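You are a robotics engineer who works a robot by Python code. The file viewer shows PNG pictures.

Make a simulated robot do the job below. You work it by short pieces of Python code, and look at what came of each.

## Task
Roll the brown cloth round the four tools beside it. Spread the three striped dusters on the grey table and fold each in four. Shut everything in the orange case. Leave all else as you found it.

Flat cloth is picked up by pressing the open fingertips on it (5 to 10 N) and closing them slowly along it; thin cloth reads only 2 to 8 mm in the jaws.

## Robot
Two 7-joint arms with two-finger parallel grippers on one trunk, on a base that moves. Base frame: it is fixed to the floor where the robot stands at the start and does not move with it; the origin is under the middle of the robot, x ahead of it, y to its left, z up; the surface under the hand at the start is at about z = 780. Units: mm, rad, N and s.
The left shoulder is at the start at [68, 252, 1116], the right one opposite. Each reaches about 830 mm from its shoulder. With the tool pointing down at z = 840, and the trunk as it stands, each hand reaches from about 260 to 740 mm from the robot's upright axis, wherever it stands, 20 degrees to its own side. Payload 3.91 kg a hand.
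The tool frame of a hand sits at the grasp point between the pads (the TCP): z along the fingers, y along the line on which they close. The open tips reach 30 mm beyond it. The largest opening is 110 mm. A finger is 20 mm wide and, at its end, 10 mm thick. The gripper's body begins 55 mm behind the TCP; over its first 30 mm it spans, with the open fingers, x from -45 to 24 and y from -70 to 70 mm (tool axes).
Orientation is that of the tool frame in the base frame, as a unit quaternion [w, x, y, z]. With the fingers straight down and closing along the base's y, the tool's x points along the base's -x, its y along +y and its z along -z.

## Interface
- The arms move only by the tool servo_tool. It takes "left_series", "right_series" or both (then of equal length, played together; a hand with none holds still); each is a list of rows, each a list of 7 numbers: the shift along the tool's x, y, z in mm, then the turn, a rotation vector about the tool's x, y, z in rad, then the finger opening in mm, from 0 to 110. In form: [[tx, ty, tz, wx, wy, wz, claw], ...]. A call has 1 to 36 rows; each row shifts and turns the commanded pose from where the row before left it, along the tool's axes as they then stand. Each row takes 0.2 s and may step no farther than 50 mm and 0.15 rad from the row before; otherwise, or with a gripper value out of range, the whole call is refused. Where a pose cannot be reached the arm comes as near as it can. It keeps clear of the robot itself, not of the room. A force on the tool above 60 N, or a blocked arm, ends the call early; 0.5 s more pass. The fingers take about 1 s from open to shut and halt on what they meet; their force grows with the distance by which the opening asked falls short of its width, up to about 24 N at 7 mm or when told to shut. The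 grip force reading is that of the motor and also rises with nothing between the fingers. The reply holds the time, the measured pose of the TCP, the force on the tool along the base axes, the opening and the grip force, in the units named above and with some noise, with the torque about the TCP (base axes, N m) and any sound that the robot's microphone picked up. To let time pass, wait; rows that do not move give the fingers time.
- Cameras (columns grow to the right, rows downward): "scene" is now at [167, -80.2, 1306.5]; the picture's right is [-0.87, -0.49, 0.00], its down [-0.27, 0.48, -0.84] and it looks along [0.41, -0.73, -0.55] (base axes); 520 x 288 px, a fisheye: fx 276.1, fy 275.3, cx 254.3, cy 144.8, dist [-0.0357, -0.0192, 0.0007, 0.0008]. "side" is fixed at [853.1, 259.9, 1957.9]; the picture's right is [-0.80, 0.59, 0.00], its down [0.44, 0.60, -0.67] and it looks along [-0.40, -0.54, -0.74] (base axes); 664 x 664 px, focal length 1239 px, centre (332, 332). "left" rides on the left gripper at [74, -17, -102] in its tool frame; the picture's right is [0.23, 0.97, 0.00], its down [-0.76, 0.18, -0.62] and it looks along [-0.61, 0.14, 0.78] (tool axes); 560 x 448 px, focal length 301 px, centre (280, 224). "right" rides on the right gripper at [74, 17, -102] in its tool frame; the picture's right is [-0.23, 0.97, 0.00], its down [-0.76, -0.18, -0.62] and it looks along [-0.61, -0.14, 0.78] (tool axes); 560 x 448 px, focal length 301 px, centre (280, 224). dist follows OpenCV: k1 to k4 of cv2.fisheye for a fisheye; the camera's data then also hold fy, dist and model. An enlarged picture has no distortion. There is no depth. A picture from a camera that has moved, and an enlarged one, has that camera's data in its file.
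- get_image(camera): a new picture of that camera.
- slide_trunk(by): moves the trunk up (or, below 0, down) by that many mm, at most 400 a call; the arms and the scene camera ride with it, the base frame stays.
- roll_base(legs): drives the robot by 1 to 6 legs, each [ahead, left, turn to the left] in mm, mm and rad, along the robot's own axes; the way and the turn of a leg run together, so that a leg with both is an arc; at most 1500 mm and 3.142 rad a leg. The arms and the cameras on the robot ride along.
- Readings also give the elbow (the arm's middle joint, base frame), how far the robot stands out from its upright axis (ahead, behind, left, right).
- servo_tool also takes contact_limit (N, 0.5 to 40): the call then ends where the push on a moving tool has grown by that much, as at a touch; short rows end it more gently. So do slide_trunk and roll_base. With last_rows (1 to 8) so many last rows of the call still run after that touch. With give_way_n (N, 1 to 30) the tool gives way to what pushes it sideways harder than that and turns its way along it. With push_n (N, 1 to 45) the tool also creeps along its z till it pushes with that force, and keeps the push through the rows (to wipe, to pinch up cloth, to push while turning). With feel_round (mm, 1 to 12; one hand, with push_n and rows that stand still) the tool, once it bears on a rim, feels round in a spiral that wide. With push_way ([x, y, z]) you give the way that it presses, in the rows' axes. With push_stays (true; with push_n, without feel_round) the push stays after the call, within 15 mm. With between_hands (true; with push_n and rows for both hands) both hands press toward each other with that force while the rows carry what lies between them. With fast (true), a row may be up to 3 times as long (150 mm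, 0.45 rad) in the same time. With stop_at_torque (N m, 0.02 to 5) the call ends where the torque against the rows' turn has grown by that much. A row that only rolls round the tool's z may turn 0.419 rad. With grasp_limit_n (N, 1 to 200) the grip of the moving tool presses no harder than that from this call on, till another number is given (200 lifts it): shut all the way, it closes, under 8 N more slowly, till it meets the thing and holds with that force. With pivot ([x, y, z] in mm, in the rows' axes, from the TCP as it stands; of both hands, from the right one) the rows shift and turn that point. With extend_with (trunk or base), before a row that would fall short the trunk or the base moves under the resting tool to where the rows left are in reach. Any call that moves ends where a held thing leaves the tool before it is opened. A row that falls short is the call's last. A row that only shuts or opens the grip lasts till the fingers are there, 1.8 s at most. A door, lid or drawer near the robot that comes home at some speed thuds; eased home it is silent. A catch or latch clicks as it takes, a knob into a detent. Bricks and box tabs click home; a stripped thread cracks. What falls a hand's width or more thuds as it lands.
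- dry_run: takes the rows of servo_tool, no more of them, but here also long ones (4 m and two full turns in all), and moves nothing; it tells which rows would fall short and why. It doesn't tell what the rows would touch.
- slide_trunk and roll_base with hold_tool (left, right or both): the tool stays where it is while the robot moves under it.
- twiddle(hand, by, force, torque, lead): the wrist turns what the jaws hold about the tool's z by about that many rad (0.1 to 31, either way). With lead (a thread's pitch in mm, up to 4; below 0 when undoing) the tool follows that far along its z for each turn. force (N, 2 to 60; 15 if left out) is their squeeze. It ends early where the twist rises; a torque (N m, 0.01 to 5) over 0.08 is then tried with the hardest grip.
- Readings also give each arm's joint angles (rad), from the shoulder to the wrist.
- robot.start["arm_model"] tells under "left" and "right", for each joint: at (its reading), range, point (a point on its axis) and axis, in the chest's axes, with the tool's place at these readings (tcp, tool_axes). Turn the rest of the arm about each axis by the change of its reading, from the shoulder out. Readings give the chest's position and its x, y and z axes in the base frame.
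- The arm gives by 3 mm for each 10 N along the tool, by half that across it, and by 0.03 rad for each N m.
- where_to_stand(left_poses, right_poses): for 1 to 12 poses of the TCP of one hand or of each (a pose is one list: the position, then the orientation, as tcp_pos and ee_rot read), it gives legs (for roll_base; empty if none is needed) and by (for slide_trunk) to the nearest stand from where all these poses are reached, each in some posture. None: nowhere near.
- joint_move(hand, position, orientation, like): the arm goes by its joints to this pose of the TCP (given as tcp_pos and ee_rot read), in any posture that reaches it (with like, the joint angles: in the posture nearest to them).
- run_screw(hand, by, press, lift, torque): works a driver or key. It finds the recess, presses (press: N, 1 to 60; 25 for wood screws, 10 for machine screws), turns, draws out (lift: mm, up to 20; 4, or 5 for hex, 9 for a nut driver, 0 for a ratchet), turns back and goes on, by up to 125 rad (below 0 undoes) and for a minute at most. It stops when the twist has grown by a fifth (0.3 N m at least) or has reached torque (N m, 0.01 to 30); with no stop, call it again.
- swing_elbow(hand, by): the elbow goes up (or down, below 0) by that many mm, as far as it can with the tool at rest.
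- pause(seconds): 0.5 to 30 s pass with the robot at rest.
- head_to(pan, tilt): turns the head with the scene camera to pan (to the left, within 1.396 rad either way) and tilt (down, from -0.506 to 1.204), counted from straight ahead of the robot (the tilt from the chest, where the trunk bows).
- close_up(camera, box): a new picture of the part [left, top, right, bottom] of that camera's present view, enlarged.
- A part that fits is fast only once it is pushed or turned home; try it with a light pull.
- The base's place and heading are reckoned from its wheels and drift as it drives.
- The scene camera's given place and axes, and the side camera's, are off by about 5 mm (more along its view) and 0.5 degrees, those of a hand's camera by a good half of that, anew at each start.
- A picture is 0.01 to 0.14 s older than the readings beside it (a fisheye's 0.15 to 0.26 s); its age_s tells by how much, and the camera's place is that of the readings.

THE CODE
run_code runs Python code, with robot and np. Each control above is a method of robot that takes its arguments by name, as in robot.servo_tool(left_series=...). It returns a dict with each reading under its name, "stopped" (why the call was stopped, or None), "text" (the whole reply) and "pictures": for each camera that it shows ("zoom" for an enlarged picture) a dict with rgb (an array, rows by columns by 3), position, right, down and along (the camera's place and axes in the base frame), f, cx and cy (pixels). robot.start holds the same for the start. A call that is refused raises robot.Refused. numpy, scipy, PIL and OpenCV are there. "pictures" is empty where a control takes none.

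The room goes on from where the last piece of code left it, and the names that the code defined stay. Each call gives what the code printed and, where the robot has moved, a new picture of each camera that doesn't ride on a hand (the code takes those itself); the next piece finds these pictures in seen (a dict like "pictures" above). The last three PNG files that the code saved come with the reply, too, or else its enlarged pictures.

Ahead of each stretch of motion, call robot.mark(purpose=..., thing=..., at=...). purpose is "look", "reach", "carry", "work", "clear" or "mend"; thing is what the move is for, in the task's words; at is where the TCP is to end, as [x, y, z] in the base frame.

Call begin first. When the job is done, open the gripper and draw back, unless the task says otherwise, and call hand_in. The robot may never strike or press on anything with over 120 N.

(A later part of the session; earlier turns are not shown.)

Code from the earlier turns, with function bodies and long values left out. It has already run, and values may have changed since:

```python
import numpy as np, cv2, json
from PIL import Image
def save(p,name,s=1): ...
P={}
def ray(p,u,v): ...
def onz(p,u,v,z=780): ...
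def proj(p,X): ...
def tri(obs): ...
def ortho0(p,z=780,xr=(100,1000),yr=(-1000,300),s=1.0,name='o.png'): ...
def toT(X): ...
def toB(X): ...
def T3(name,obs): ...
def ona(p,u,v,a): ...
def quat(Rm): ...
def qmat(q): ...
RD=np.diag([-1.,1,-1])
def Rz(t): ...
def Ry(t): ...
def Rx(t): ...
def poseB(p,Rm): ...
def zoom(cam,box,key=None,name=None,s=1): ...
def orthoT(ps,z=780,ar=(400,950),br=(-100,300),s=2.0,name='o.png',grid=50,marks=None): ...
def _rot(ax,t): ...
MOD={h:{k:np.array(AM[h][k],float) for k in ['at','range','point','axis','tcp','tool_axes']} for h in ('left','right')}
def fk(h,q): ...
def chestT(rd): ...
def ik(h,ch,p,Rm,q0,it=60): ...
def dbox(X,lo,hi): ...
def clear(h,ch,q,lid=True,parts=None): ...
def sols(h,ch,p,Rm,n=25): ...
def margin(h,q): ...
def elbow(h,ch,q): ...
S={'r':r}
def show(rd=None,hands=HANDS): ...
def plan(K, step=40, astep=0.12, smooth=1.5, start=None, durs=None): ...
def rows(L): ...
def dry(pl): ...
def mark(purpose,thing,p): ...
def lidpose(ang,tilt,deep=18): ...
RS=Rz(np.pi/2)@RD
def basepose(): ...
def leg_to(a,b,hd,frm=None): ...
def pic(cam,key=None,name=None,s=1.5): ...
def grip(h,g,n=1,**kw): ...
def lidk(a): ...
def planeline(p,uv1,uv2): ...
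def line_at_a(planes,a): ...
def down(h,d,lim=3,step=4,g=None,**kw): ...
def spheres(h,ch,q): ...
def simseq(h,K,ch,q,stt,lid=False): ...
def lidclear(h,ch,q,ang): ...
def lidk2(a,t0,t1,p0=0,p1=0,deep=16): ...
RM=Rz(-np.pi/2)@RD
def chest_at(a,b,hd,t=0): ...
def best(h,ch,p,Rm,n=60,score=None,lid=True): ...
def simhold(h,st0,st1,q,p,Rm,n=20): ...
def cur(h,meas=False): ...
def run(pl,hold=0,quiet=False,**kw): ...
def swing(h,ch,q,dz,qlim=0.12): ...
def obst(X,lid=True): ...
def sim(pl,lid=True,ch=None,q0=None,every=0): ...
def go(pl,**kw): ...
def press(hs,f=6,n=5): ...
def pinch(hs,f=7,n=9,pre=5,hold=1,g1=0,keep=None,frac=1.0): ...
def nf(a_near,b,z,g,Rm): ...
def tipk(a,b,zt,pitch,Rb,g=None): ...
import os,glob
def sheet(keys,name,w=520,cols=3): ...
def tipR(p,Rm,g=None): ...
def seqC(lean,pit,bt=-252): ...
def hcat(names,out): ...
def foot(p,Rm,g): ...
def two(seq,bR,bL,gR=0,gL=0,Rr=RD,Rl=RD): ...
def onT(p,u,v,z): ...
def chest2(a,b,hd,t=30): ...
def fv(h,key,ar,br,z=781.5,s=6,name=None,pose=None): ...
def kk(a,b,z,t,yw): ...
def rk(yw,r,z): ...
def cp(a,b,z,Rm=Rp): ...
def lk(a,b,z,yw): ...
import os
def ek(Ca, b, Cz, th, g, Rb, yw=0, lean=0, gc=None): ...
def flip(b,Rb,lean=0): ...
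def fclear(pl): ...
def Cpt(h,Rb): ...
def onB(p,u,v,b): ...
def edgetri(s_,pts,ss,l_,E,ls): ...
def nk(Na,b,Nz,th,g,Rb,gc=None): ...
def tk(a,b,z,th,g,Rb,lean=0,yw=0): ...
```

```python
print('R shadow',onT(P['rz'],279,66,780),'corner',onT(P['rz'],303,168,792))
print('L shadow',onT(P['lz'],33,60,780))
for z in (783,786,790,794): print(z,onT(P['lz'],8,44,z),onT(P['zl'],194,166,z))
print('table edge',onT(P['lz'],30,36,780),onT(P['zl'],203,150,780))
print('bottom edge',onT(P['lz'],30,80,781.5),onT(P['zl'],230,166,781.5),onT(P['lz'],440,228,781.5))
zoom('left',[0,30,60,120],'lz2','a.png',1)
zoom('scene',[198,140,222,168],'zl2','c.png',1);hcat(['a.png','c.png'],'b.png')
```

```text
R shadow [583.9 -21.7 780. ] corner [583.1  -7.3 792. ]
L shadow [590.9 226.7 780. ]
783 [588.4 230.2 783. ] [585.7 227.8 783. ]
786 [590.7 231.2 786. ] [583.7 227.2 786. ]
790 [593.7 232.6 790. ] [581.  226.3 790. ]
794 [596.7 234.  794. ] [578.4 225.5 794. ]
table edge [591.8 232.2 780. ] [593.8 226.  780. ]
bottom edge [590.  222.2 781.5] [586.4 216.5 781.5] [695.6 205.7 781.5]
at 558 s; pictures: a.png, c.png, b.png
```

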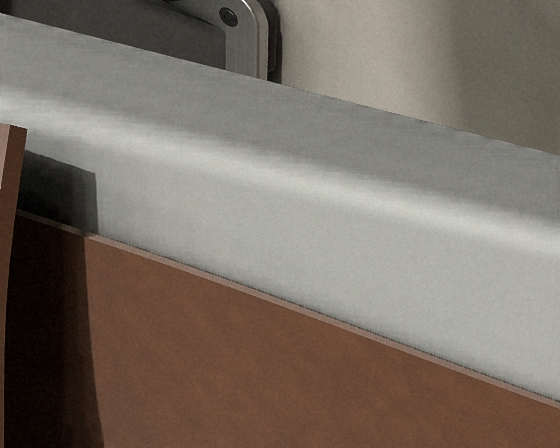

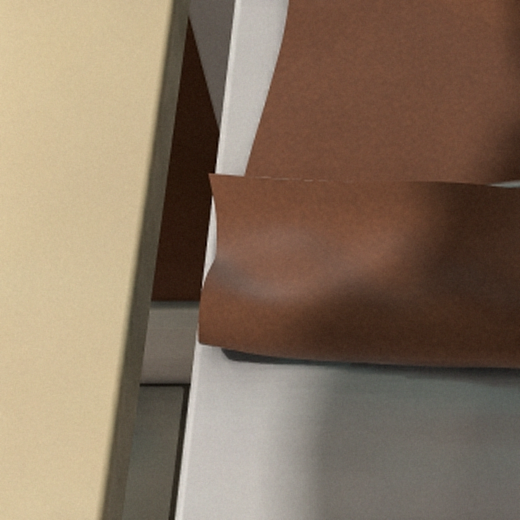

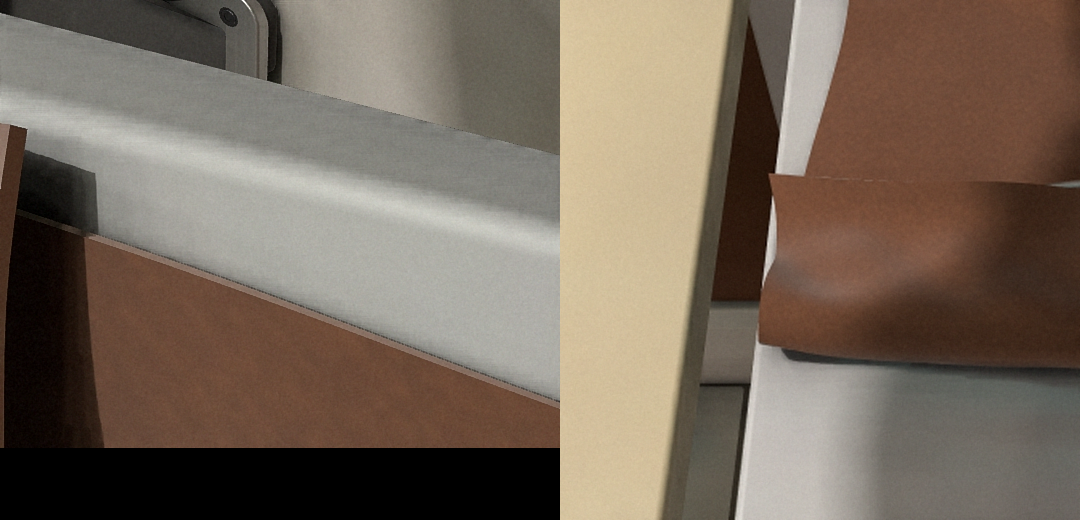

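```python
pL,RL_,_=cur('left');pR,RR_,_=cur('right')
K={'left':[(pL+[0,0,1],None,20),(pL+[-2,2,30],None,30),ek(598,222,816,0,34,RM),ek(596,222,800,0,34,RM)],
   'right':[(pR+[0,0,1],None,22),(pR+[-2,2,30],None,30),ek(592,3,819,0,34,RS,lean=0.13),ek(590,3,803,0,34,RS,lean=0.13)]}
pl=plan(K,step=[20,20,40,12],durs=[2,0,0,0],smooth=1.0)
mark('reach','brown cloth, near flap corners',K['left'][-1][0])
go(pl)
pic('left','l','l.png',1); pic('right','r','r.png',1); hcat(['l.png','r.png'],'lr.png')
zoom('scene',[185,80,325,210],'z','z.png',1)
fv('left','l',(520,640),(170,260),z=786,s=5,name='a.png');fv('right','r',(520,640),(-40,50),z=792,s=5,name='b.png');hcat(['a.png','b.png'],'c.png')
Image.open('lr.png').save('lr.png');Image.open('z.png').save('z.png');Image.open('c.png').save('c.png')
```

```text
sim left worst (92, 'table', 'body', 0) arm (156, 'wallB', 'wrist', 0) ok True q [2.11, 0.58, -2.08, 1.75, 1.57, -1.1, -0.25]
 sim right worst (13, 'caseL', 'cam', 0) arm (75, 'caseL', 'fore', 0) ok True q [1.98, 0.15, -1.9, 1.36, 1.53, -1.34, -0.52]
dry 9 rows: every row is in reach
t 560.5 stopped: None | base [ 61.8 137.1] -0.178 chest z 1155.8
  left p [578.8 222.6 830. ] z [0.0, 0.0, -1.0] x [-0.0, 1.0, 0.0] F [-0.6  0.3 -0.4] op 32.2 gf 0.1 el [ 483.5  478.9 1163. ] q [2.13, 0.57, -2.11, 1.74, 1.58, -1.09, -0.24]
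  right p [572.9   7.4 832.3] z [0.01, -0.14, -0.99] x [0.0, -0.99, 0.14] F [-0.3 -0.1 -0.4] op 32.2 gf 0.1 el [ 399.1 -200.3 1125.9] q [1.99, 0.14, -1.92, 1.37, 1.53, -1.33, -0.51]
   * left joints allow a turn about the tool's z of [2.618, -3.142]
   * right joints allow a turn about the tool's z of [3.491, -2.443]
   * stops so far 1
at 560 s; pictures: scene, side, lr.png, z.png, c.png
```

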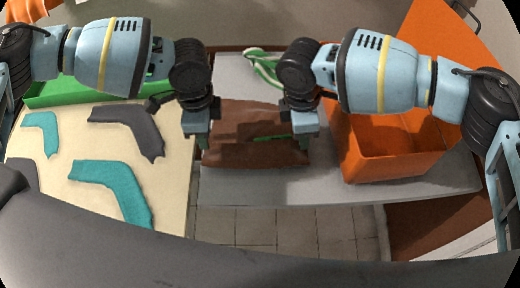

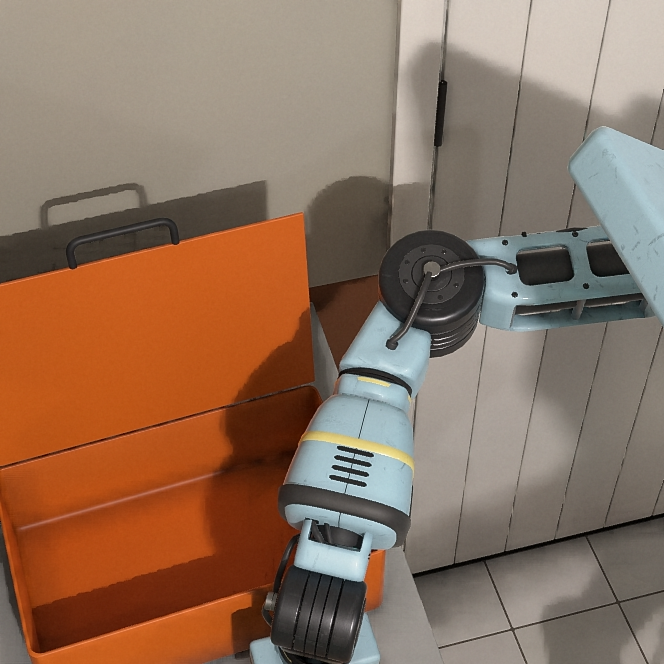

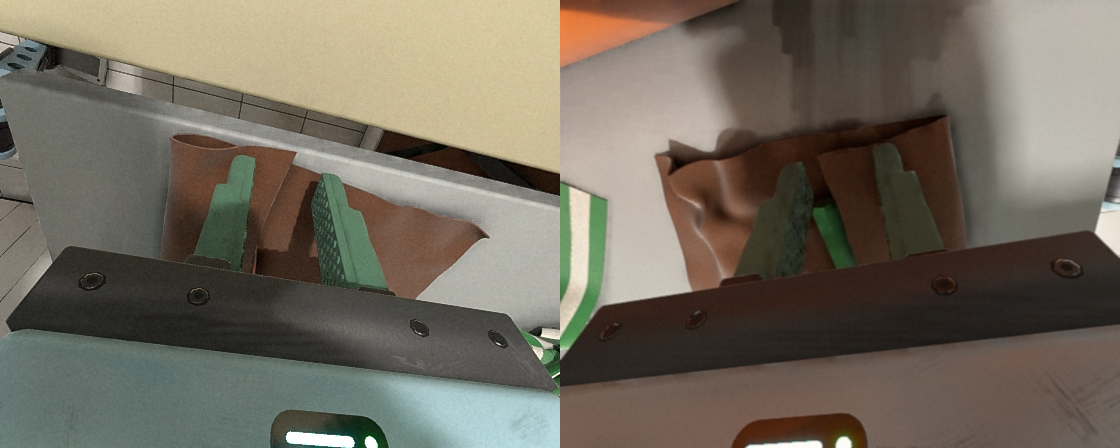

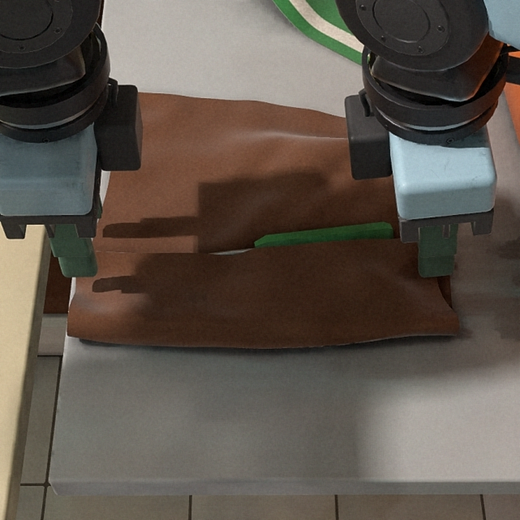

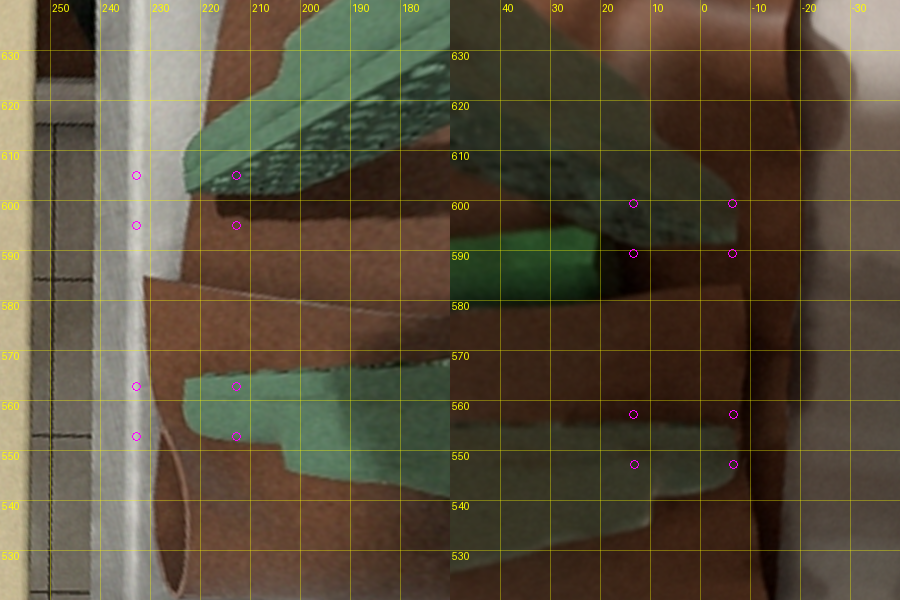

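```python
K={'left':[ek(592,221.5,786,0,34,RM),ek(592,221.5,780.8,0,34,RM)],'right':[ek(590,2,788,0,34,RS,lean=0.13),ek(590,2,782.4,0,34,RS,lean=0.13)]}
mark('work','brown cloth, near flap corners',K['left'][-1][0])
run(plan(K,step=[10,4],smooth=0.5),hold=1)
print(S['r']['left_force'] if 'left_force' in S['r'] else [k for k in S['r']])
pinch(['left','right'],f=None,n=6,pre=0,hold=2,keep=(-1,0,0),frac=0.9)
pic('left','l','l.png',1); pic('right','r','r.png',1)
zoom('left',[180,90,380,250],'lz','a.png',1);zoom('right',[180,90,380,250],'rz','b.png',1);hcat(['a.png','b.png'],'c.png')
zoom('scene',[185,80,325,210],'z','z.png',1)
```

```text
t 561.6 stopped: None | base [ 61.8 137.1] -0.178 chest z 1155.9
  left p [574.9 220.8 810.7] z [0.0, 0.0, -1.0] x [0.0, 1.0, 0.0] F [-0.7 -0.5  0.8] op 32.2 gf 0.1 el [ 484.9  475.2 1151. ] q [2.09, 0.56, -2.12, 1.73, 1.54, -1.06, -0.23]
  right p [572.9   5.4 812.1] z [-0.0, -0.13, -0.99] x [0.0, -0.99, 0.13] F [-0.4  0.  -0.2] op 32.2 gf 0.1 el [ 398.7 -199.5 1112. ] q [1.95, 0.14, -1.93, 1.33, 1.52, -1.31, -0.53]
   * left joints allow a turn about the tool's z of [2.618, -3.142]
   * right joints allow a turn about the tool's z of [3.491, -2.443]
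   * stops so far 1
['stopped', 'text', 'clock', 'left_tcp_pos', 'left_ee_rot', 'left_ft_force', 'left_torque', 'left_opening', 'left_grip_force', 'left_joint angles', 'left_elbow', 'right_tcp_pos', 'right_ee_rot', 'right_ft_force', 'right_torque', 'right_opening', 'right_grip_force', 'right_joint angles', 'right_elbow', "left joints allow a turn about the tool's z of", "right joints allow a turn about the tool's z of", 'trunk travel left (down, up)', 'robot x, y, heading', 'stands out', 'chest position', 'chest axes', 'head pan, tilt', 'stops so far', 'pictures']
t 563.3 stopped: None | base [ 61.8 137.1] -0.178 chest z 1155.8
  left p [560.2 221.1 810.8] z [-0.0, -0.0, -1.0] x [-0.0, 1.0, -0.0] F [-0.5 -0.2  0. ] op 1.8 gf 24.0 el [ 483.5  478.9 1151.9] q [2.09, 0.58, -2.12, 1.79, 1.52, -1.06, -0.18]
  right p [557.5   6.  812.5] z [-0.0, -0.13, -0.99] x [0.0, -0.99, 0.13] F [-0.3 -0.1 -0.2] op 1.8 gf 24.1 el [ 396.6 -207.9 1114.1] q [1.95, 0.17, -1.93, 1.41, 1.5, -1.31, -0.48]
   * left_mean force [-0.57, -0.06, -0.15]
   * right_mean force [-0.33, 0.05, -0.22]
   * left joints allow a turn about the tool's z of [2.793, -3.142]
   * right joints allow a turn about the tool's z of [3.491, -2.443]
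   * stops so far 1
at 563 s; pictures: scene, side, b.png, c.png, z.png
```

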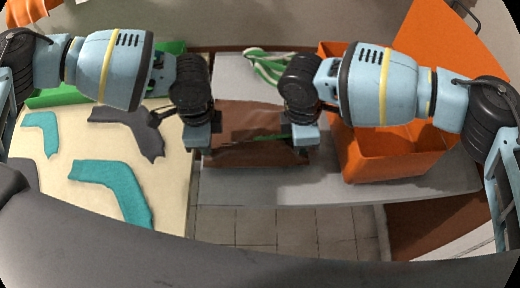

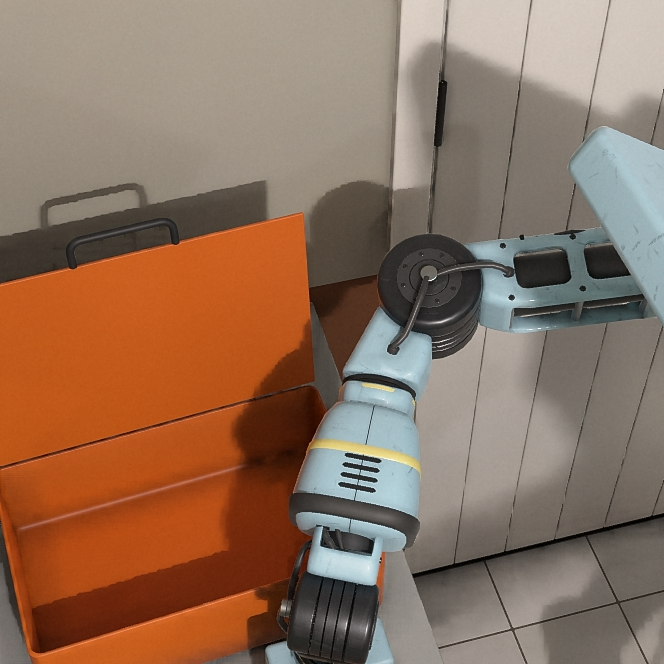

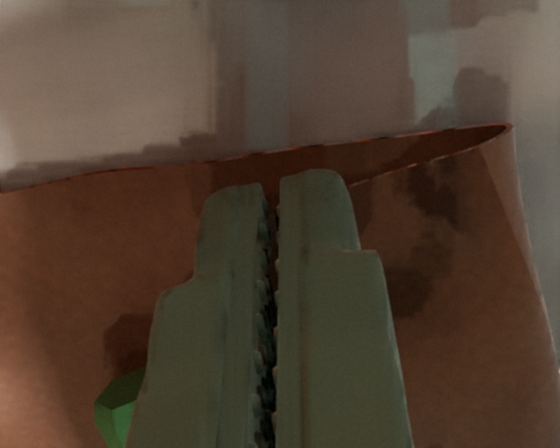

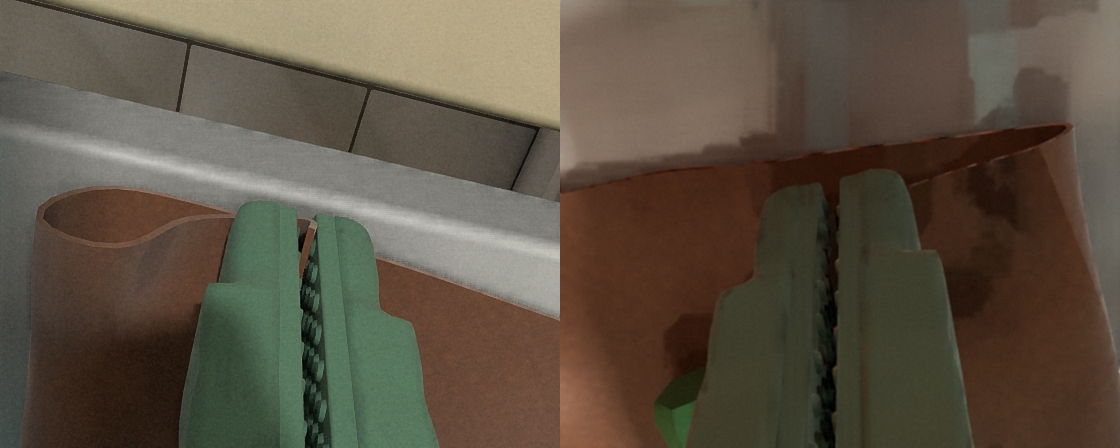

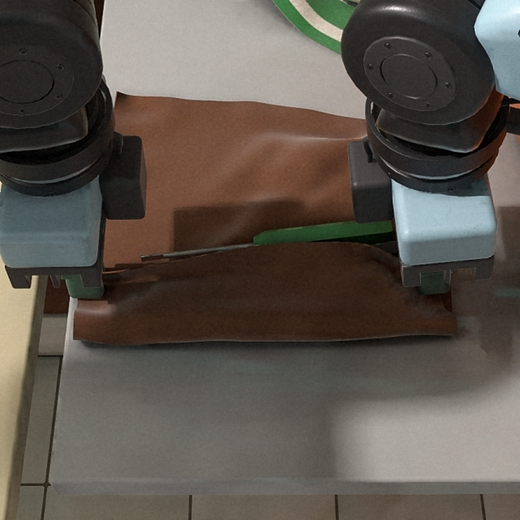

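```python
def op(b,Rb,lean): return [tk(557,b,803,0,0,Rb,lean),tk(532,b,830,0.1,0,Rb,lean),tk(497,b,820,0.25,0,Rb,lean*.8),tk(474,b,795,0.35,0,Rb,lean*.6),tk(468,b,786,0.35,0,Rb,lean*.6)]
K={'left':op(221,RM,0),'right':op(2,RS,0.13)}
pl=plan(K,step=[14,20,20,16,8],smooth=1.0)
mark('work','brown cloth, near flap',K['left'][-1][0])
go(pl)
pic('left','l','l.png',1); pic('right','r','r.png',1); hcat(['l.png','r.png'],'lr.png')
zoom('scene',[185,80,325,210],'z','z.png',1)
orthoT(P['z'],z=788,ar=(410,760),br=(-60,260),s=2.5,name='o.png',grid=20)
```

```text
sim left worst (68, 'cream', 'body', 11) arm (163, 'cream', 'wrist', 11) ok True q [2.09, 0.54, -2.24, 2.31, 0.83, -1.25, 0.6]
 sim right worst (15, 'caseL', 'cam', 0) arm (66, 'lid', 'elbow', 9) ok True q [2.0, 0.32, -2.07, 2.07, 0.94, -1.27, 0.2]
dry 11 rows: every row is in reach
t 566.0 stopped: None | base [ 61.7 137. ] -0.178 chest z 1155.1
  left p [457.8 220.9 813.2] z [0.35, 0.0, -0.94] x [-0.0, 1.0, 0.0] F [-0.2  0.7  0.2] op 1.8 gf 24.0 el [ 488.   466.8 1151. ] q [2.1, 0.53, -2.25, 2.31, 0.82, -1.25, 0.61]
  right p [458.6   4.  813.3] z [0.34, -0.08, -0.94] x [-0.03, -1.0, 0.08] F [-0.4  0.  -0.4] op 1.8 gf 24.4 el [ 380.9 -256.3 1129. ] q [2.01, 0.31, -2.08, 2.06, 0.95, -1.26, 0.21]
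   * left joints allow a turn about the tool's z of [3.84, -4.189]
   * right joints allow a turn about the tool's z of [4.189, -3.491]
   * stops so far 1
at 566 s; pictures: scene, side, lr.png, z.png, o.png
```

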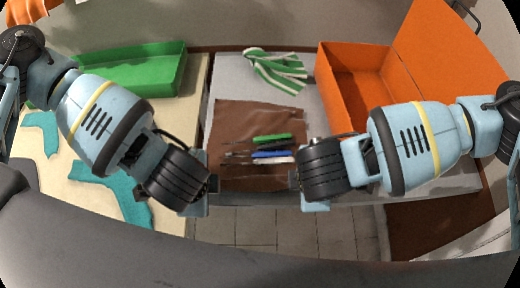

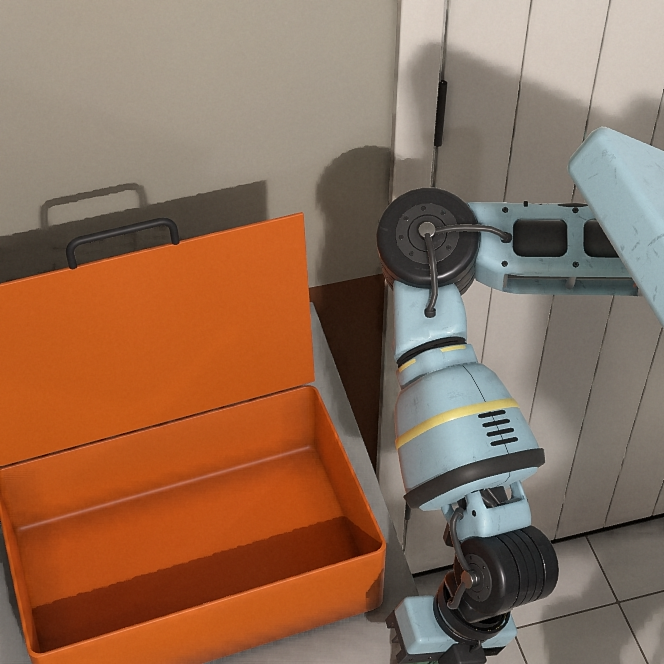

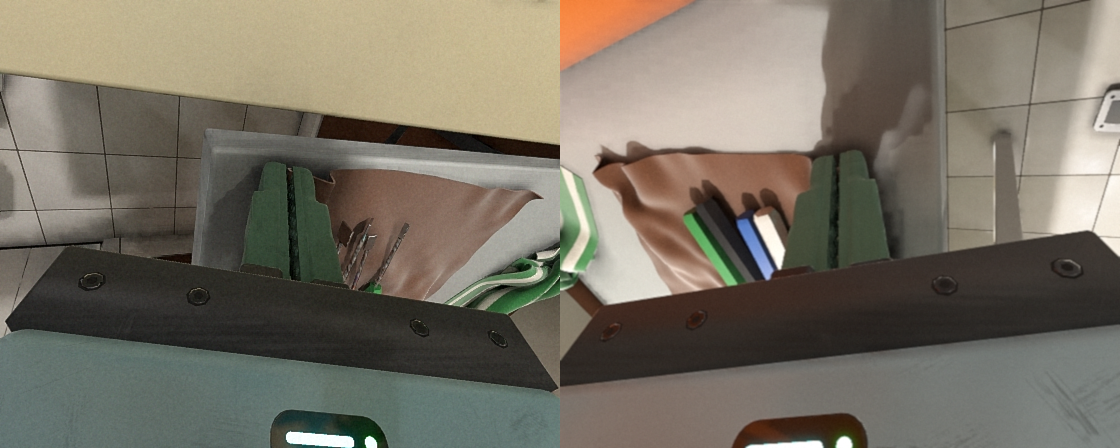

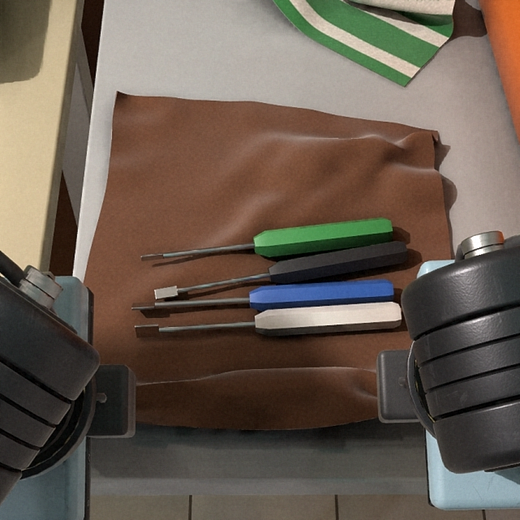

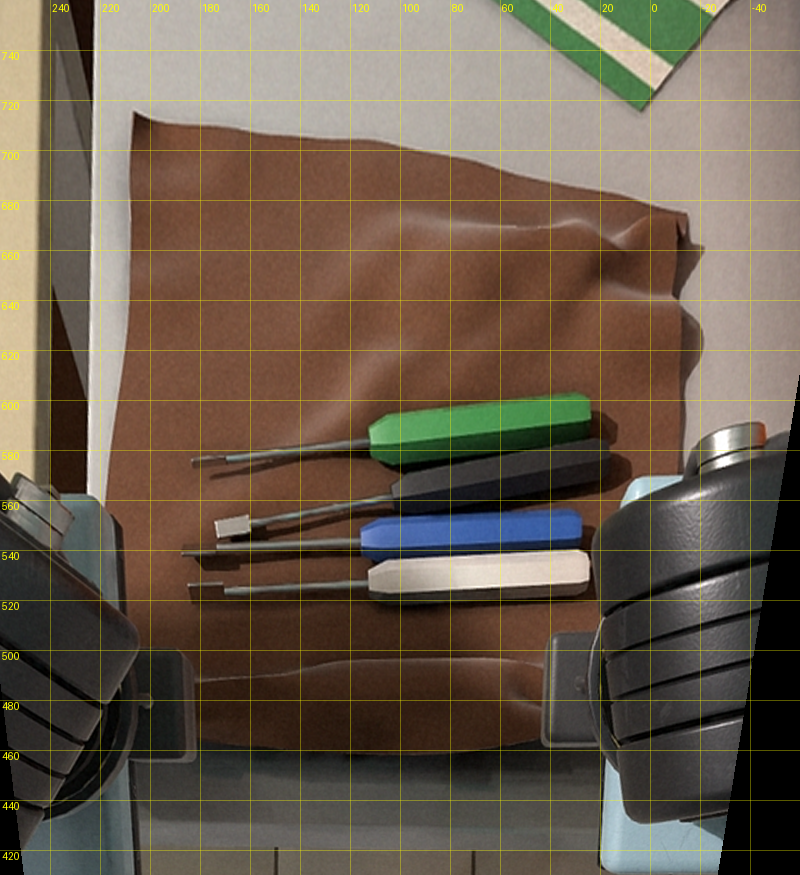

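```python
def yk(a,b,z,yw,g=None,lean=0,pit=0): return (np.array([a,b,z],float),Rx(-lean)@Ry(-pit)@Rz(yw)@RD,g)
print(MOD['right']['range'].round(2).tolist(),MOD['left']['range'].round(2).tolist())
print('R: RS pick -> RM end')
K={'right':[yk(470,10,860,1.57),yk(557,130,850,1.745),yk(557,130,813,1.745),yk(575,125,860,1.745),yk(585,110,860,0.1),yk(570,92,850,-1.54),yk(567,92,813,-1.54),yk(567,80,850,-1.54)]}
sim(plan(K),every=6)
print('R: RM pick -> RS end')
K={'right':[yk(470,10,860,1.57),yk(540,80,860,0.1),yk(557,130,850,-1.395),yk(557,130,813,-1.395),yk(575,125,860,-1.395),yk(585,110,860,0.1),yk(570,92,850,1.6),yk(567,92,813,1.6)]}
sim(plan(K),every=6)
print('L: RM pick -> -4.68 end')
K={'left':[yk(470,210,860,-1.57),yk(557,130,850,-1.395),yk(557,130,813,-1.395),yk(575,125,860,-1.395),yk(585,110,860,-3),yk(570,92,850,-4.68),yk(567,92,813,-4.68)]}
sim(plan(K),every=6)
```

```text
[[-1.15, 2.97], [-0.4, 2.57], [-2.57, 2.57], [0.03, 2.51], [-2.86, 2.86], [-2.01, 2.01], [-3.0, 3.0]] [[-1.15, 2.97], [-0.4, 2.57], [-2.57, 2.57], [0.03, 2.51], [-2.86, 2.86], [-2.01, 2.01], [-3.0, 3.0]]
R: RS pick -> RM end
    right 0 True [458.6   4.  813.3] el [ 381.1 -256.  1128.8] [2.01, 0.31, -2.08, 2.06, 0.95, -1.26, 0.21] (45, 'caseN', 'cam')
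    right 6 True [521.9  81.6 854. ] el [ 403.4 -187.  1139.5] [2.03, 0.1, -1.89, 1.55, 1.59, -1.25, -0.42] (80, 'caseL', 'cam')
    right 12 True [576.7 122.5 860. ] el [ 409.6 -124.6 1129.2] [2.0, -0.08, -1.85, 1.18, 1.65, -1.3, -0.4] (117, 'caseL', 'cam')
    right 18 True [581. 116. 860.] el [ 409.7 -127.3 1131.9] [2.01, -0.08, -1.87, 1.17, 1.67, -1.29, 0.3] (132, 'caseL', 'body')
    right 24 True [584.4 109.4 859.6] el [ 409.7 -130.1 1135.1] [2.02, -0.07, -1.89, 1.17, 1.69, -1.28, 0.99] (122, 'caseL', 'body')
    right 30 True [578.  101.6 855.3] el [ 409.5 -139.1 1139.5] [2.03, -0.04, -1.92, 1.22, 1.71, -1.25, 1.73] (113, 'caseL', 'body')
    right 36 True [571.4  93.7 851. ] el [ 409.  -147.2 1144.6] [2.05, -0.02, -1.96, 1.27, 1.72, -1.21, 2.46] (118, 'caseL', 'body')
    right 40 True [567.  80. 850.] el [ 407.6 -160.9 1148.6] [2.06, 0.02, -1.97, 1.33, 1.71, -1.2, 2.63] (105, 'caseL', 'body')
 sim right worst (40, 'caseN', 'cam', 2) arm (66, 'lid', 'elbow', 0) ok True q [2.06, 0.02, -1.97, 1.33, 1.71, -1.2, 2.63]
R: RM pick -> RS end
    right 0 True [458.6   4.  813.3] el [ 381.1 -256.  1128.8] [2.01, 0.31, -2.08, 2.06, 0.95, -1.26, 0.21] (45, 'caseN', 'cam')
    right 6 True [482.5  22.5 860. ] el [ 383.3 -251.9 1151.1] [2.07, 0.31, -1.91, 1.81, 1.53, -1.24, 0.02] (59, 'caseL', 'cam')
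    right 12 True [516.4  56.4 860. ] el [ 397.2 -212.7 1143.3] [2.04, 0.18, -1.88, 1.62, 1.57, -1.26, 0.66] (77, 'caseL', 'body')
    right 18 True [542.4  87.2 858.6] el [ 405.5 -175.  1136.7] [2.02, 0.07, -1.87, 1.44, 1.61, -1.28, 1.31] (101, 'caseL', 'body')
    right 24 True [550.5 111.  853.8] el [ 408.6 -148.5 1131.8] [2.0, -0.01, -1.87, 1.34, 1.62, -1.28, 2.0] (128, 'caseL', 'body')
    right 30 True [562.1 128.6 830.4] el [ 408.6 -121.9 1115.3] [1.96, -0.09, -1.89, 1.21, 1.62, -1.25, 2.52] (104, 'table', 'body')
    right 36 True [578.9 119.1 860. ] el [ 409.5 -126.8 1128.1] [1.99, -0.08, -1.85, 1.18, 1.65, -1.31, 1.87] (134, 'table', 'body')
    right 42 True [583.7 112.  860. ] el [ 409.2 -131.2 1125.6] [1.98, -0.06, -1.83, 1.17, 1.64, -1.32, 1.14] (122, 'caseL', 'body')
    right 48 True [579.8 103.8 856.6] el [ 408.6 -141.3 1123.4] [1.98, -0.03, -1.83, 1.21, 1.62, -1.31, 0.45] (117, 'caseL', 'body')
    right 54 True [572.7  95.3 851.8] el [ 407.5 -153.1 1121.4] [1.97, 0.0, -1.83, 1.27, 1.6, -1.31, -0.24] (94, 'caseL', 'cam')
    right 58 True [567.  92. 813.] el [ 405.3 -152.6 1100. ] [1.91, 0.0, -1.87, 1.25, 1.55, -1.25, -0.51] (67, 'caseL', 'cam')
 sim right worst (40, 'caseN', 'cam', 2) arm (66, 'lid', 'elbow', 0) ok True q [1.91, 0.0, -1.87, 1.25, 1.55, -1.25, -0.51]
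L: RM pick -> -4.68 end
    left 0 True [457.8 220.9 813.2] el [ 487.9  466.8 1150.9] [2.1, 0.53, -2.25, 2.31, 0.82, -1.25, 0.61] (66, 'cream', 'body')
    left 6 True [536.3 149.  852.2] el [ 495.8  422.9 1178.7] [2.17, 0.4, -2.08, 1.8, 1.61, -1.11, 0.1] (126, 'table', 'body')
    left 12 True [577.3 121.5 860. ] el [ 499.4  395.  1170.4] [2.14, 0.32, -2.02, 1.59, 1.68, -1.16, -0.37] (134, 'table', 'body')
    left 18 True [581.8 114.8 860. ] el [ 500.   389.9 1163.9] [2.11, 0.31, -1.99, 1.55, 1.67, -1.18, -1.1] (125, 'caseL', 'body')
    left 24 True [583.2 107.8 858.8] el [ 500.5  384.5 1157.8] [2.09, 0.29, -1.97, 1.53, 1.66, -1.2, -1.82] (120, 'caseL', 'body')
    left 30 True [576.8 100.1 854.5] el [ 500.8  379.3 1152. ] [2.07, 0.28, -1.95, 1.53, 1.64, -1.21, -2.51] (117, 'caseL', 'cam')
    left 34 False [572.5  95.  851.7] el [ 500.6  380.7 1133.8] [2.01, 0.29, -1.87, 1.53, 1.57, -1.27, -2.97] (91, 'caseL', 'cam')
    left 35 False [571.4  93.7 850.9] el [ 497.3  381.5 1194.6] [2.22, 0.28, -2.16, 1.58, 1.71, -1.07, -2.97] (121, 'caseL', 'cam')
    left 36 False [570.2  92.5 847. ] el [ 496.2  393.9 1198.3] [2.23, 0.31, -2.16, 1.62, 1.63, -1.06, -2.97] (130, 'table', 'body')
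    left 37 False [568.1  92.  826.8] el [ 488.4  372.6 1236.6] [2.37, 0.23, -2.4, 1.63, 1.71, -0.87, -2.97] (120, 'table', 'body')
    left 38 False [567.  92. 813.] el [ 491.2  368.3 1226. ] [2.33, 0.22, -2.4, 1.61, 1.69, -0.86, -2.97] (106, 'table', 'body')
 sim left worst (66, 'cream', 'body', 0) arm (161, 'cream', 'wrist', 0) ok False q [2.33, 0.22, -2.4, 1.61, 1.69, -0.86, -2.97]
at 566 s; pictures: none, as the robot has not moved
```

```python
pR,RR_,_=cur('right')
K={'right':[(pR+[0,0,0.5],None,18),(pR+[-6,0,30],None,20),yk(520,85,852,1.68,15),yk(557,127,846,1.745,14),yk(557,127,836,1.745,14)]}
pl=plan(K,step=[20,20,40,40,10],durs=[2,0,0,0,0],smooth=1.0)
mark('reach','black tool',K['right'][-1][0])
go(pl)
pic('right','r','r.png',1);zoom('right',[190,110,370,254],'rz','b.png',1);hcat(['r.png','b.png'],'c.png')
zoom('scene',[185,80,325,210],'z','z.png',1)
fv('right','r',(510,610),(70,190),z=789.5,s=6,name='a.png')
```

```text
sim right worst (45, 'caseN', 'cam', 0) arm (66, 'lid', 'elbow', 0) ok True q [1.96, -0.07, -1.87, 1.25, 1.6, -1.27, -0.6]
dry 11 rows: every row is in reach
t 568.7 stopped: None | base [ 61.7 137. ] -0.178 chest z 1155.5
  right p [556.3 128.  836.7] z [-0.0, 0.0, -1.0] x [0.18, -0.98, -0.0] F [-0.5 -0.1 -0.5] op 14.5 gf 0.0 el [ 408.3 -128.5 1112. ] q [1.94, -0.07, -1.85, 1.24, 1.58, -1.29, -0.61]
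   * right joints allow a turn about the tool's z of [3.665, -2.269]
   * stops so far 1
at 569 s; pictures: scene, side, c.png, z.png, a.png
```

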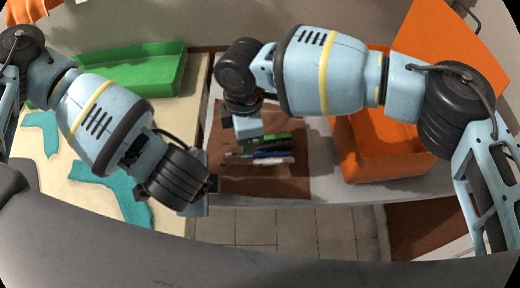

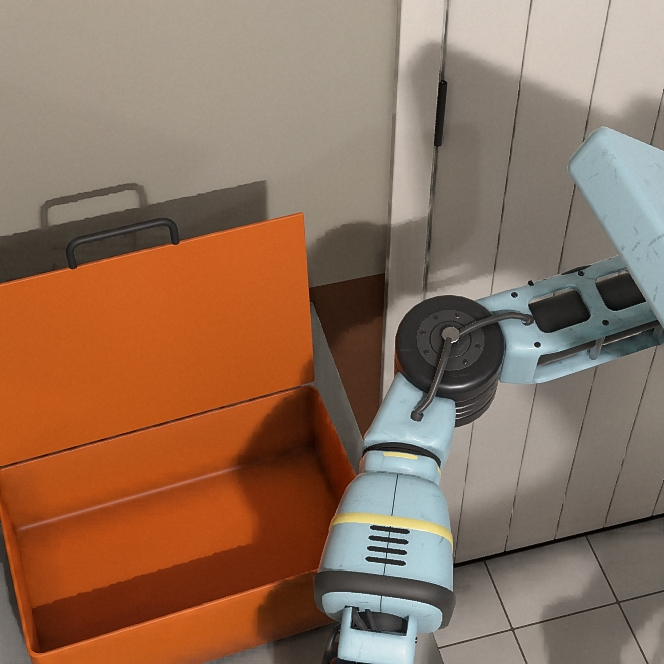

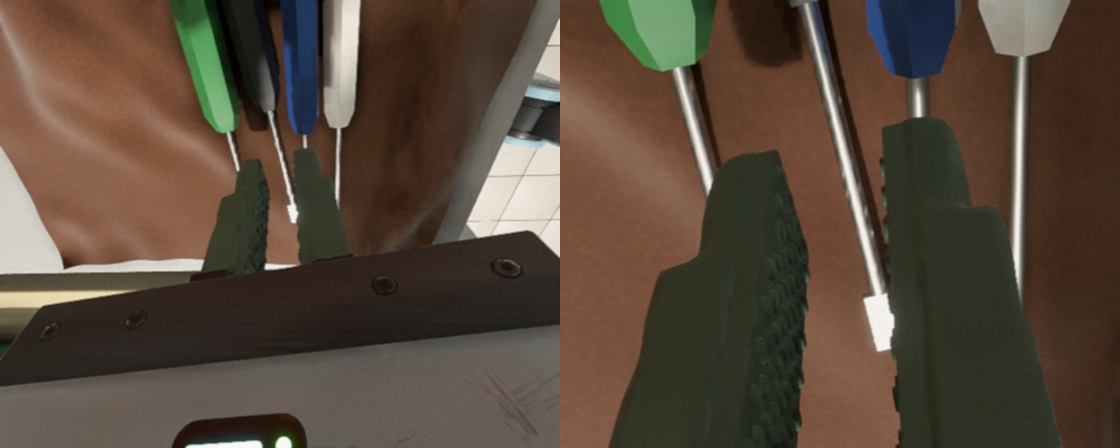

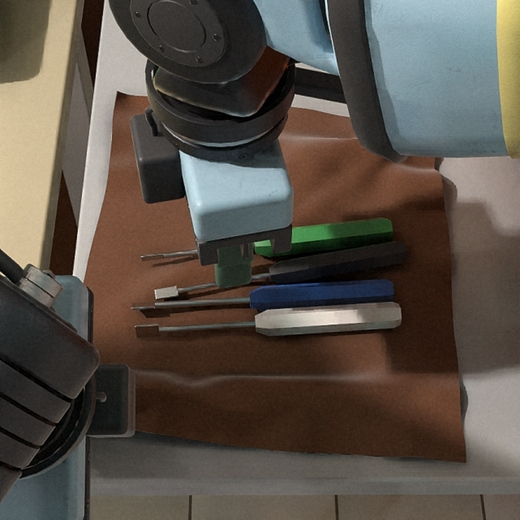

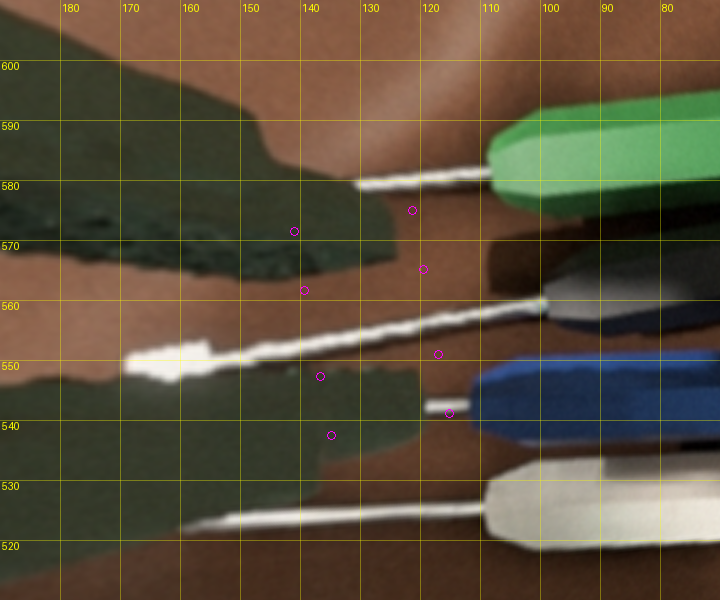

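```python
zt=cur('right',True)[0][2]-30
p_,R_,_=cur('right',True)
fv('right','rz',(525,590),(95,150),z=zt,s=10,name='a.png',pose=(p_,R_,S['r']['right_opening']))
fv('right','rz',(525,590),(95,150),z=789.5,s=10,name='b.png',pose=(p_,R_,S['r']['right_opening']));hcat(['a.png','b.png'],'c.png')
T3('black neck',[(P['rz'],247,3),(P['z'],269,277)]);T3('blue neck',[(P['rz'],358,78),(P['z'],249,301)]);T3('white neck',[(P['rz'],461,56),(P['z'],255,325)])
```

```text
black neck [560.5 102.1 784.5] [1.4 1.4]
blue neck [542.5 114.9 786.1] [1.3 1.3]
white neck [525.5 111.6 786.8] [1.2 1.2]
at 569 s; pictures: a.png, b.png, c.png
```

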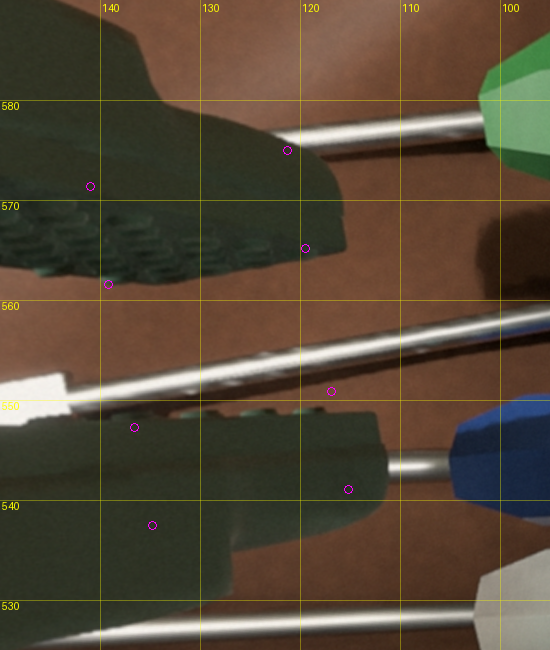

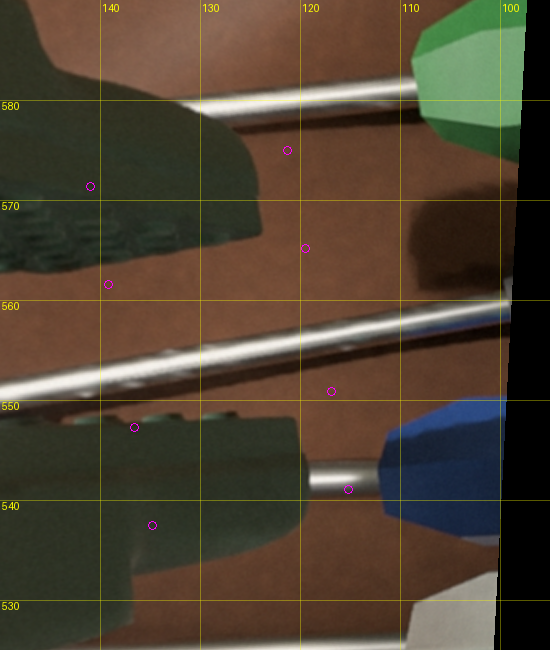

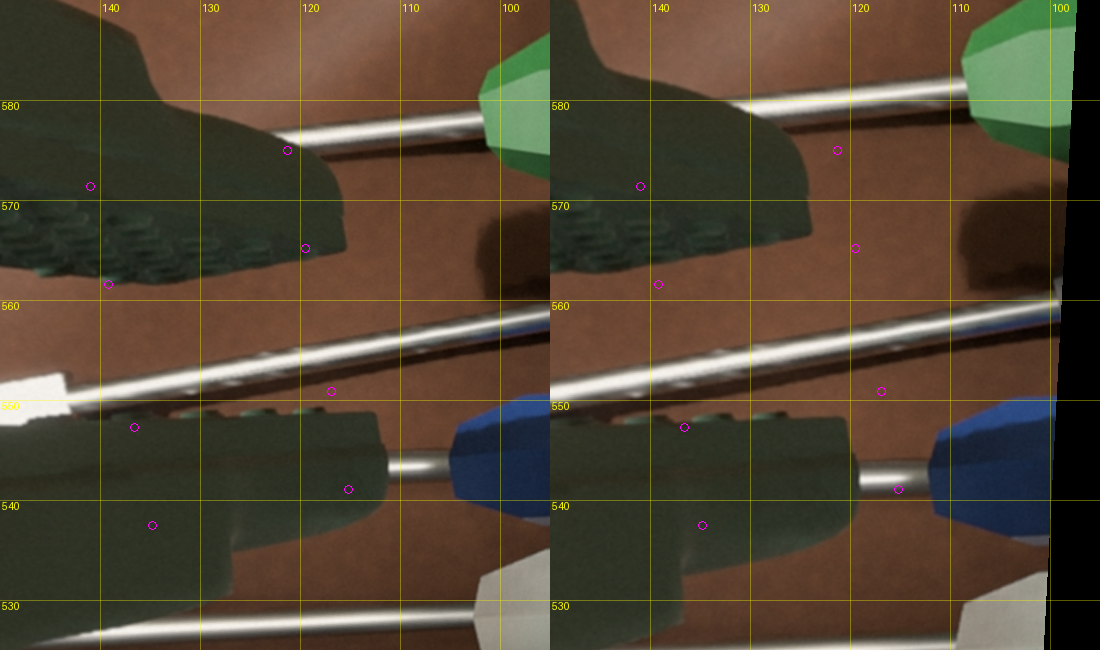

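```python
run(plan({'right':[yk(561.8,129,825,1.68,14)]},step=8,smooth=0.5),quiet=True)
rd=down('right',12.5,lim=2.5,step=3)
zoom('right',[190,110,370,254],'rz','b.png',1)
```

```text
t 571.2 stopped: stopped in row 5 (right hand): the force on the tool changed by as much as was asked; the commanded pose now lies on the row's line, as far along as the tool got | base [ 61.8 137.1] -0.178 chest z 1155.5
  right p [562.2 128.5 817.1] z [0.0, 0.0, -1.0] x [0.11, -0.99, -0.0] F [-0.3 -0.   0.2] op 14.5 gf 0.0 el [ 405.9 -121.8 1099. ] q [1.9, -0.09, -1.86, 1.19, 1.56, -1.27, -0.56]
   * right joints allow a turn about the tool's z of [3.491, -2.443]
   * stops so far 1
   * stopped in row 5 (right hand) the force on the tool changed by as much as was asked; the commanded pose now lies on the row's line, as far along as the tool got
at 571 s; pictures: scene, side, b.png
```

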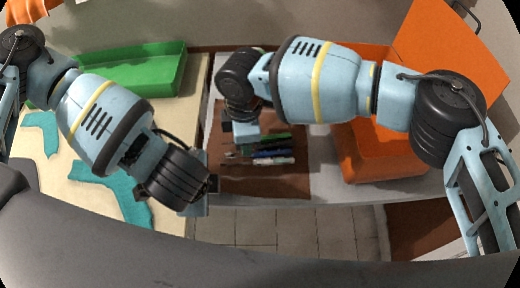

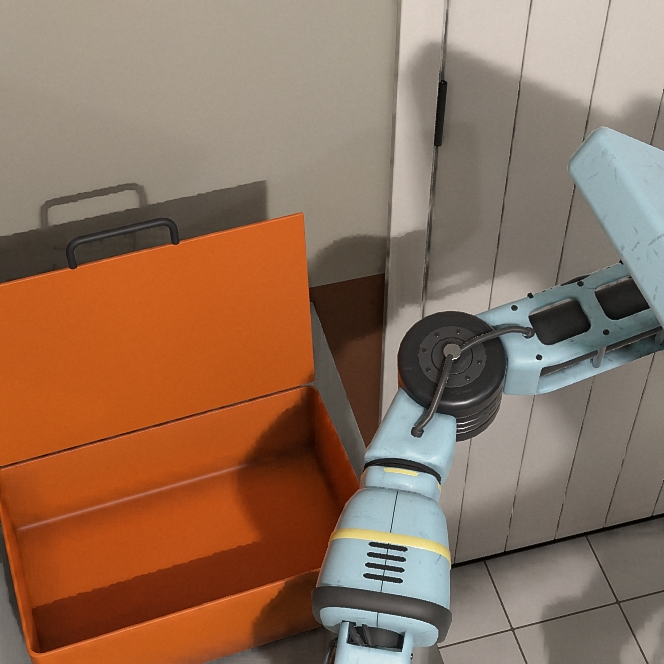

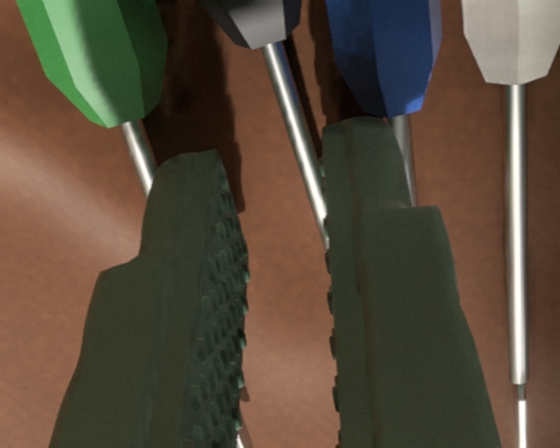

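```python
p_,R_,_=cur('right',True)
pic('right','r','r.png',1)
fv('right','r',(520,590),(85,185),z=787.3,s=8,name='a.png',pose=(p_,R_,S['r']['right_opening']))
zoom('scene',[220,140,280,175],'z2','z.png',1)
print(S['r']['right_ft_force'],S['r']['right_torque'])
hcat(['a.png','z.png'],'c.png')
```

```text
[-0.3, 0.1, 0.2] [0.0, -0.04, 0.02]
at 571 s; pictures: a.png, z.png, c.png
```

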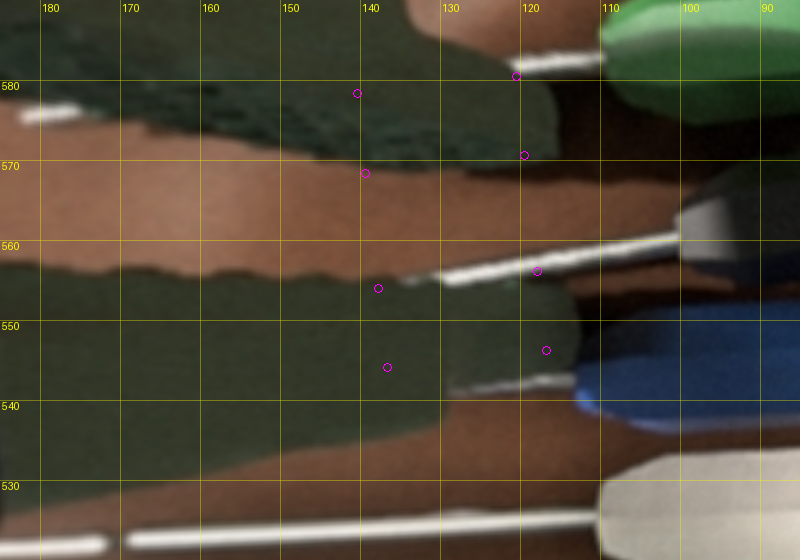

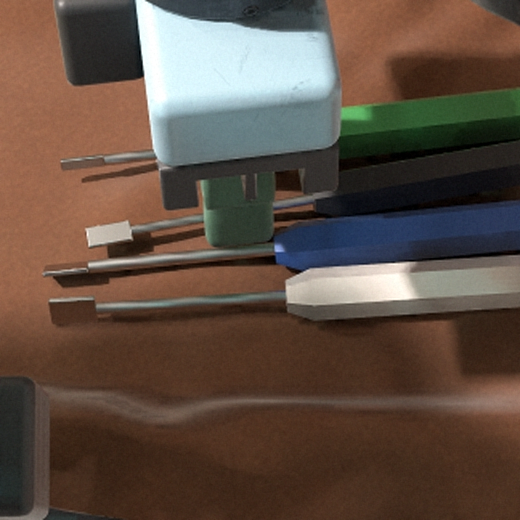

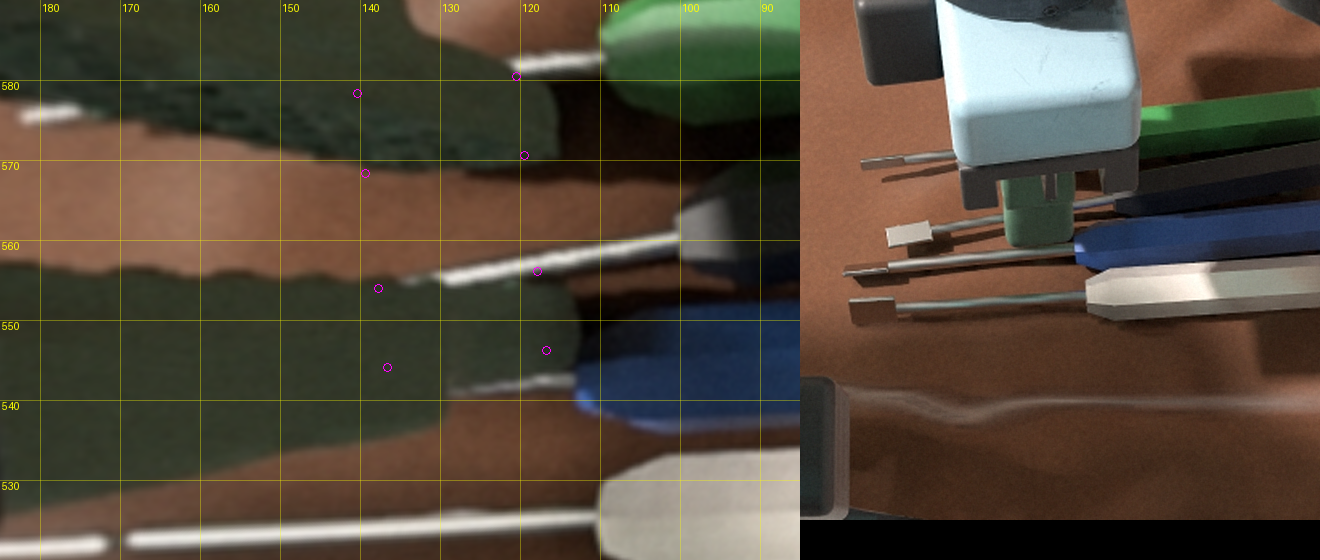

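```python
rd=run(plan({'right':[yk(561.2,131.8,817.3,1.71,14),yk(561.2,132,812.5,1.71,14)]},step=3,smooth=0),contact_limit=3)
zoom('right',[190,110,370,254],'rz','b.png',1)
```

```text
t 572.4 stopped: stopped in row 3 (right hand): the force on the tool changed by as much as was asked; the commanded pose now lies on the row's line, as far along as the tool got | base [ 61.8 137.1] -0.178 chest z 1155.5
  right p [561.1 131.1 817.3] z [0.0, 0.0, -1.0] x [0.13, -0.99, -0.0] F [-0.2  0.   0.3] op 14.5 gf 0.0 el [ 406.4 -120.3 1098.1] q [1.9, -0.1, -1.86, 1.19, 1.56, -1.27, -0.58]
   * right joints allow a turn about the tool's z of [3.491, -2.269]
   * stops so far 1
   * stopped in row 3 (right hand) the force on the tool changed by as much as was asked; the commanded pose now lies on the row's line, as far along as the tool got
at 572 s; pictures: scene, side, b.png
```

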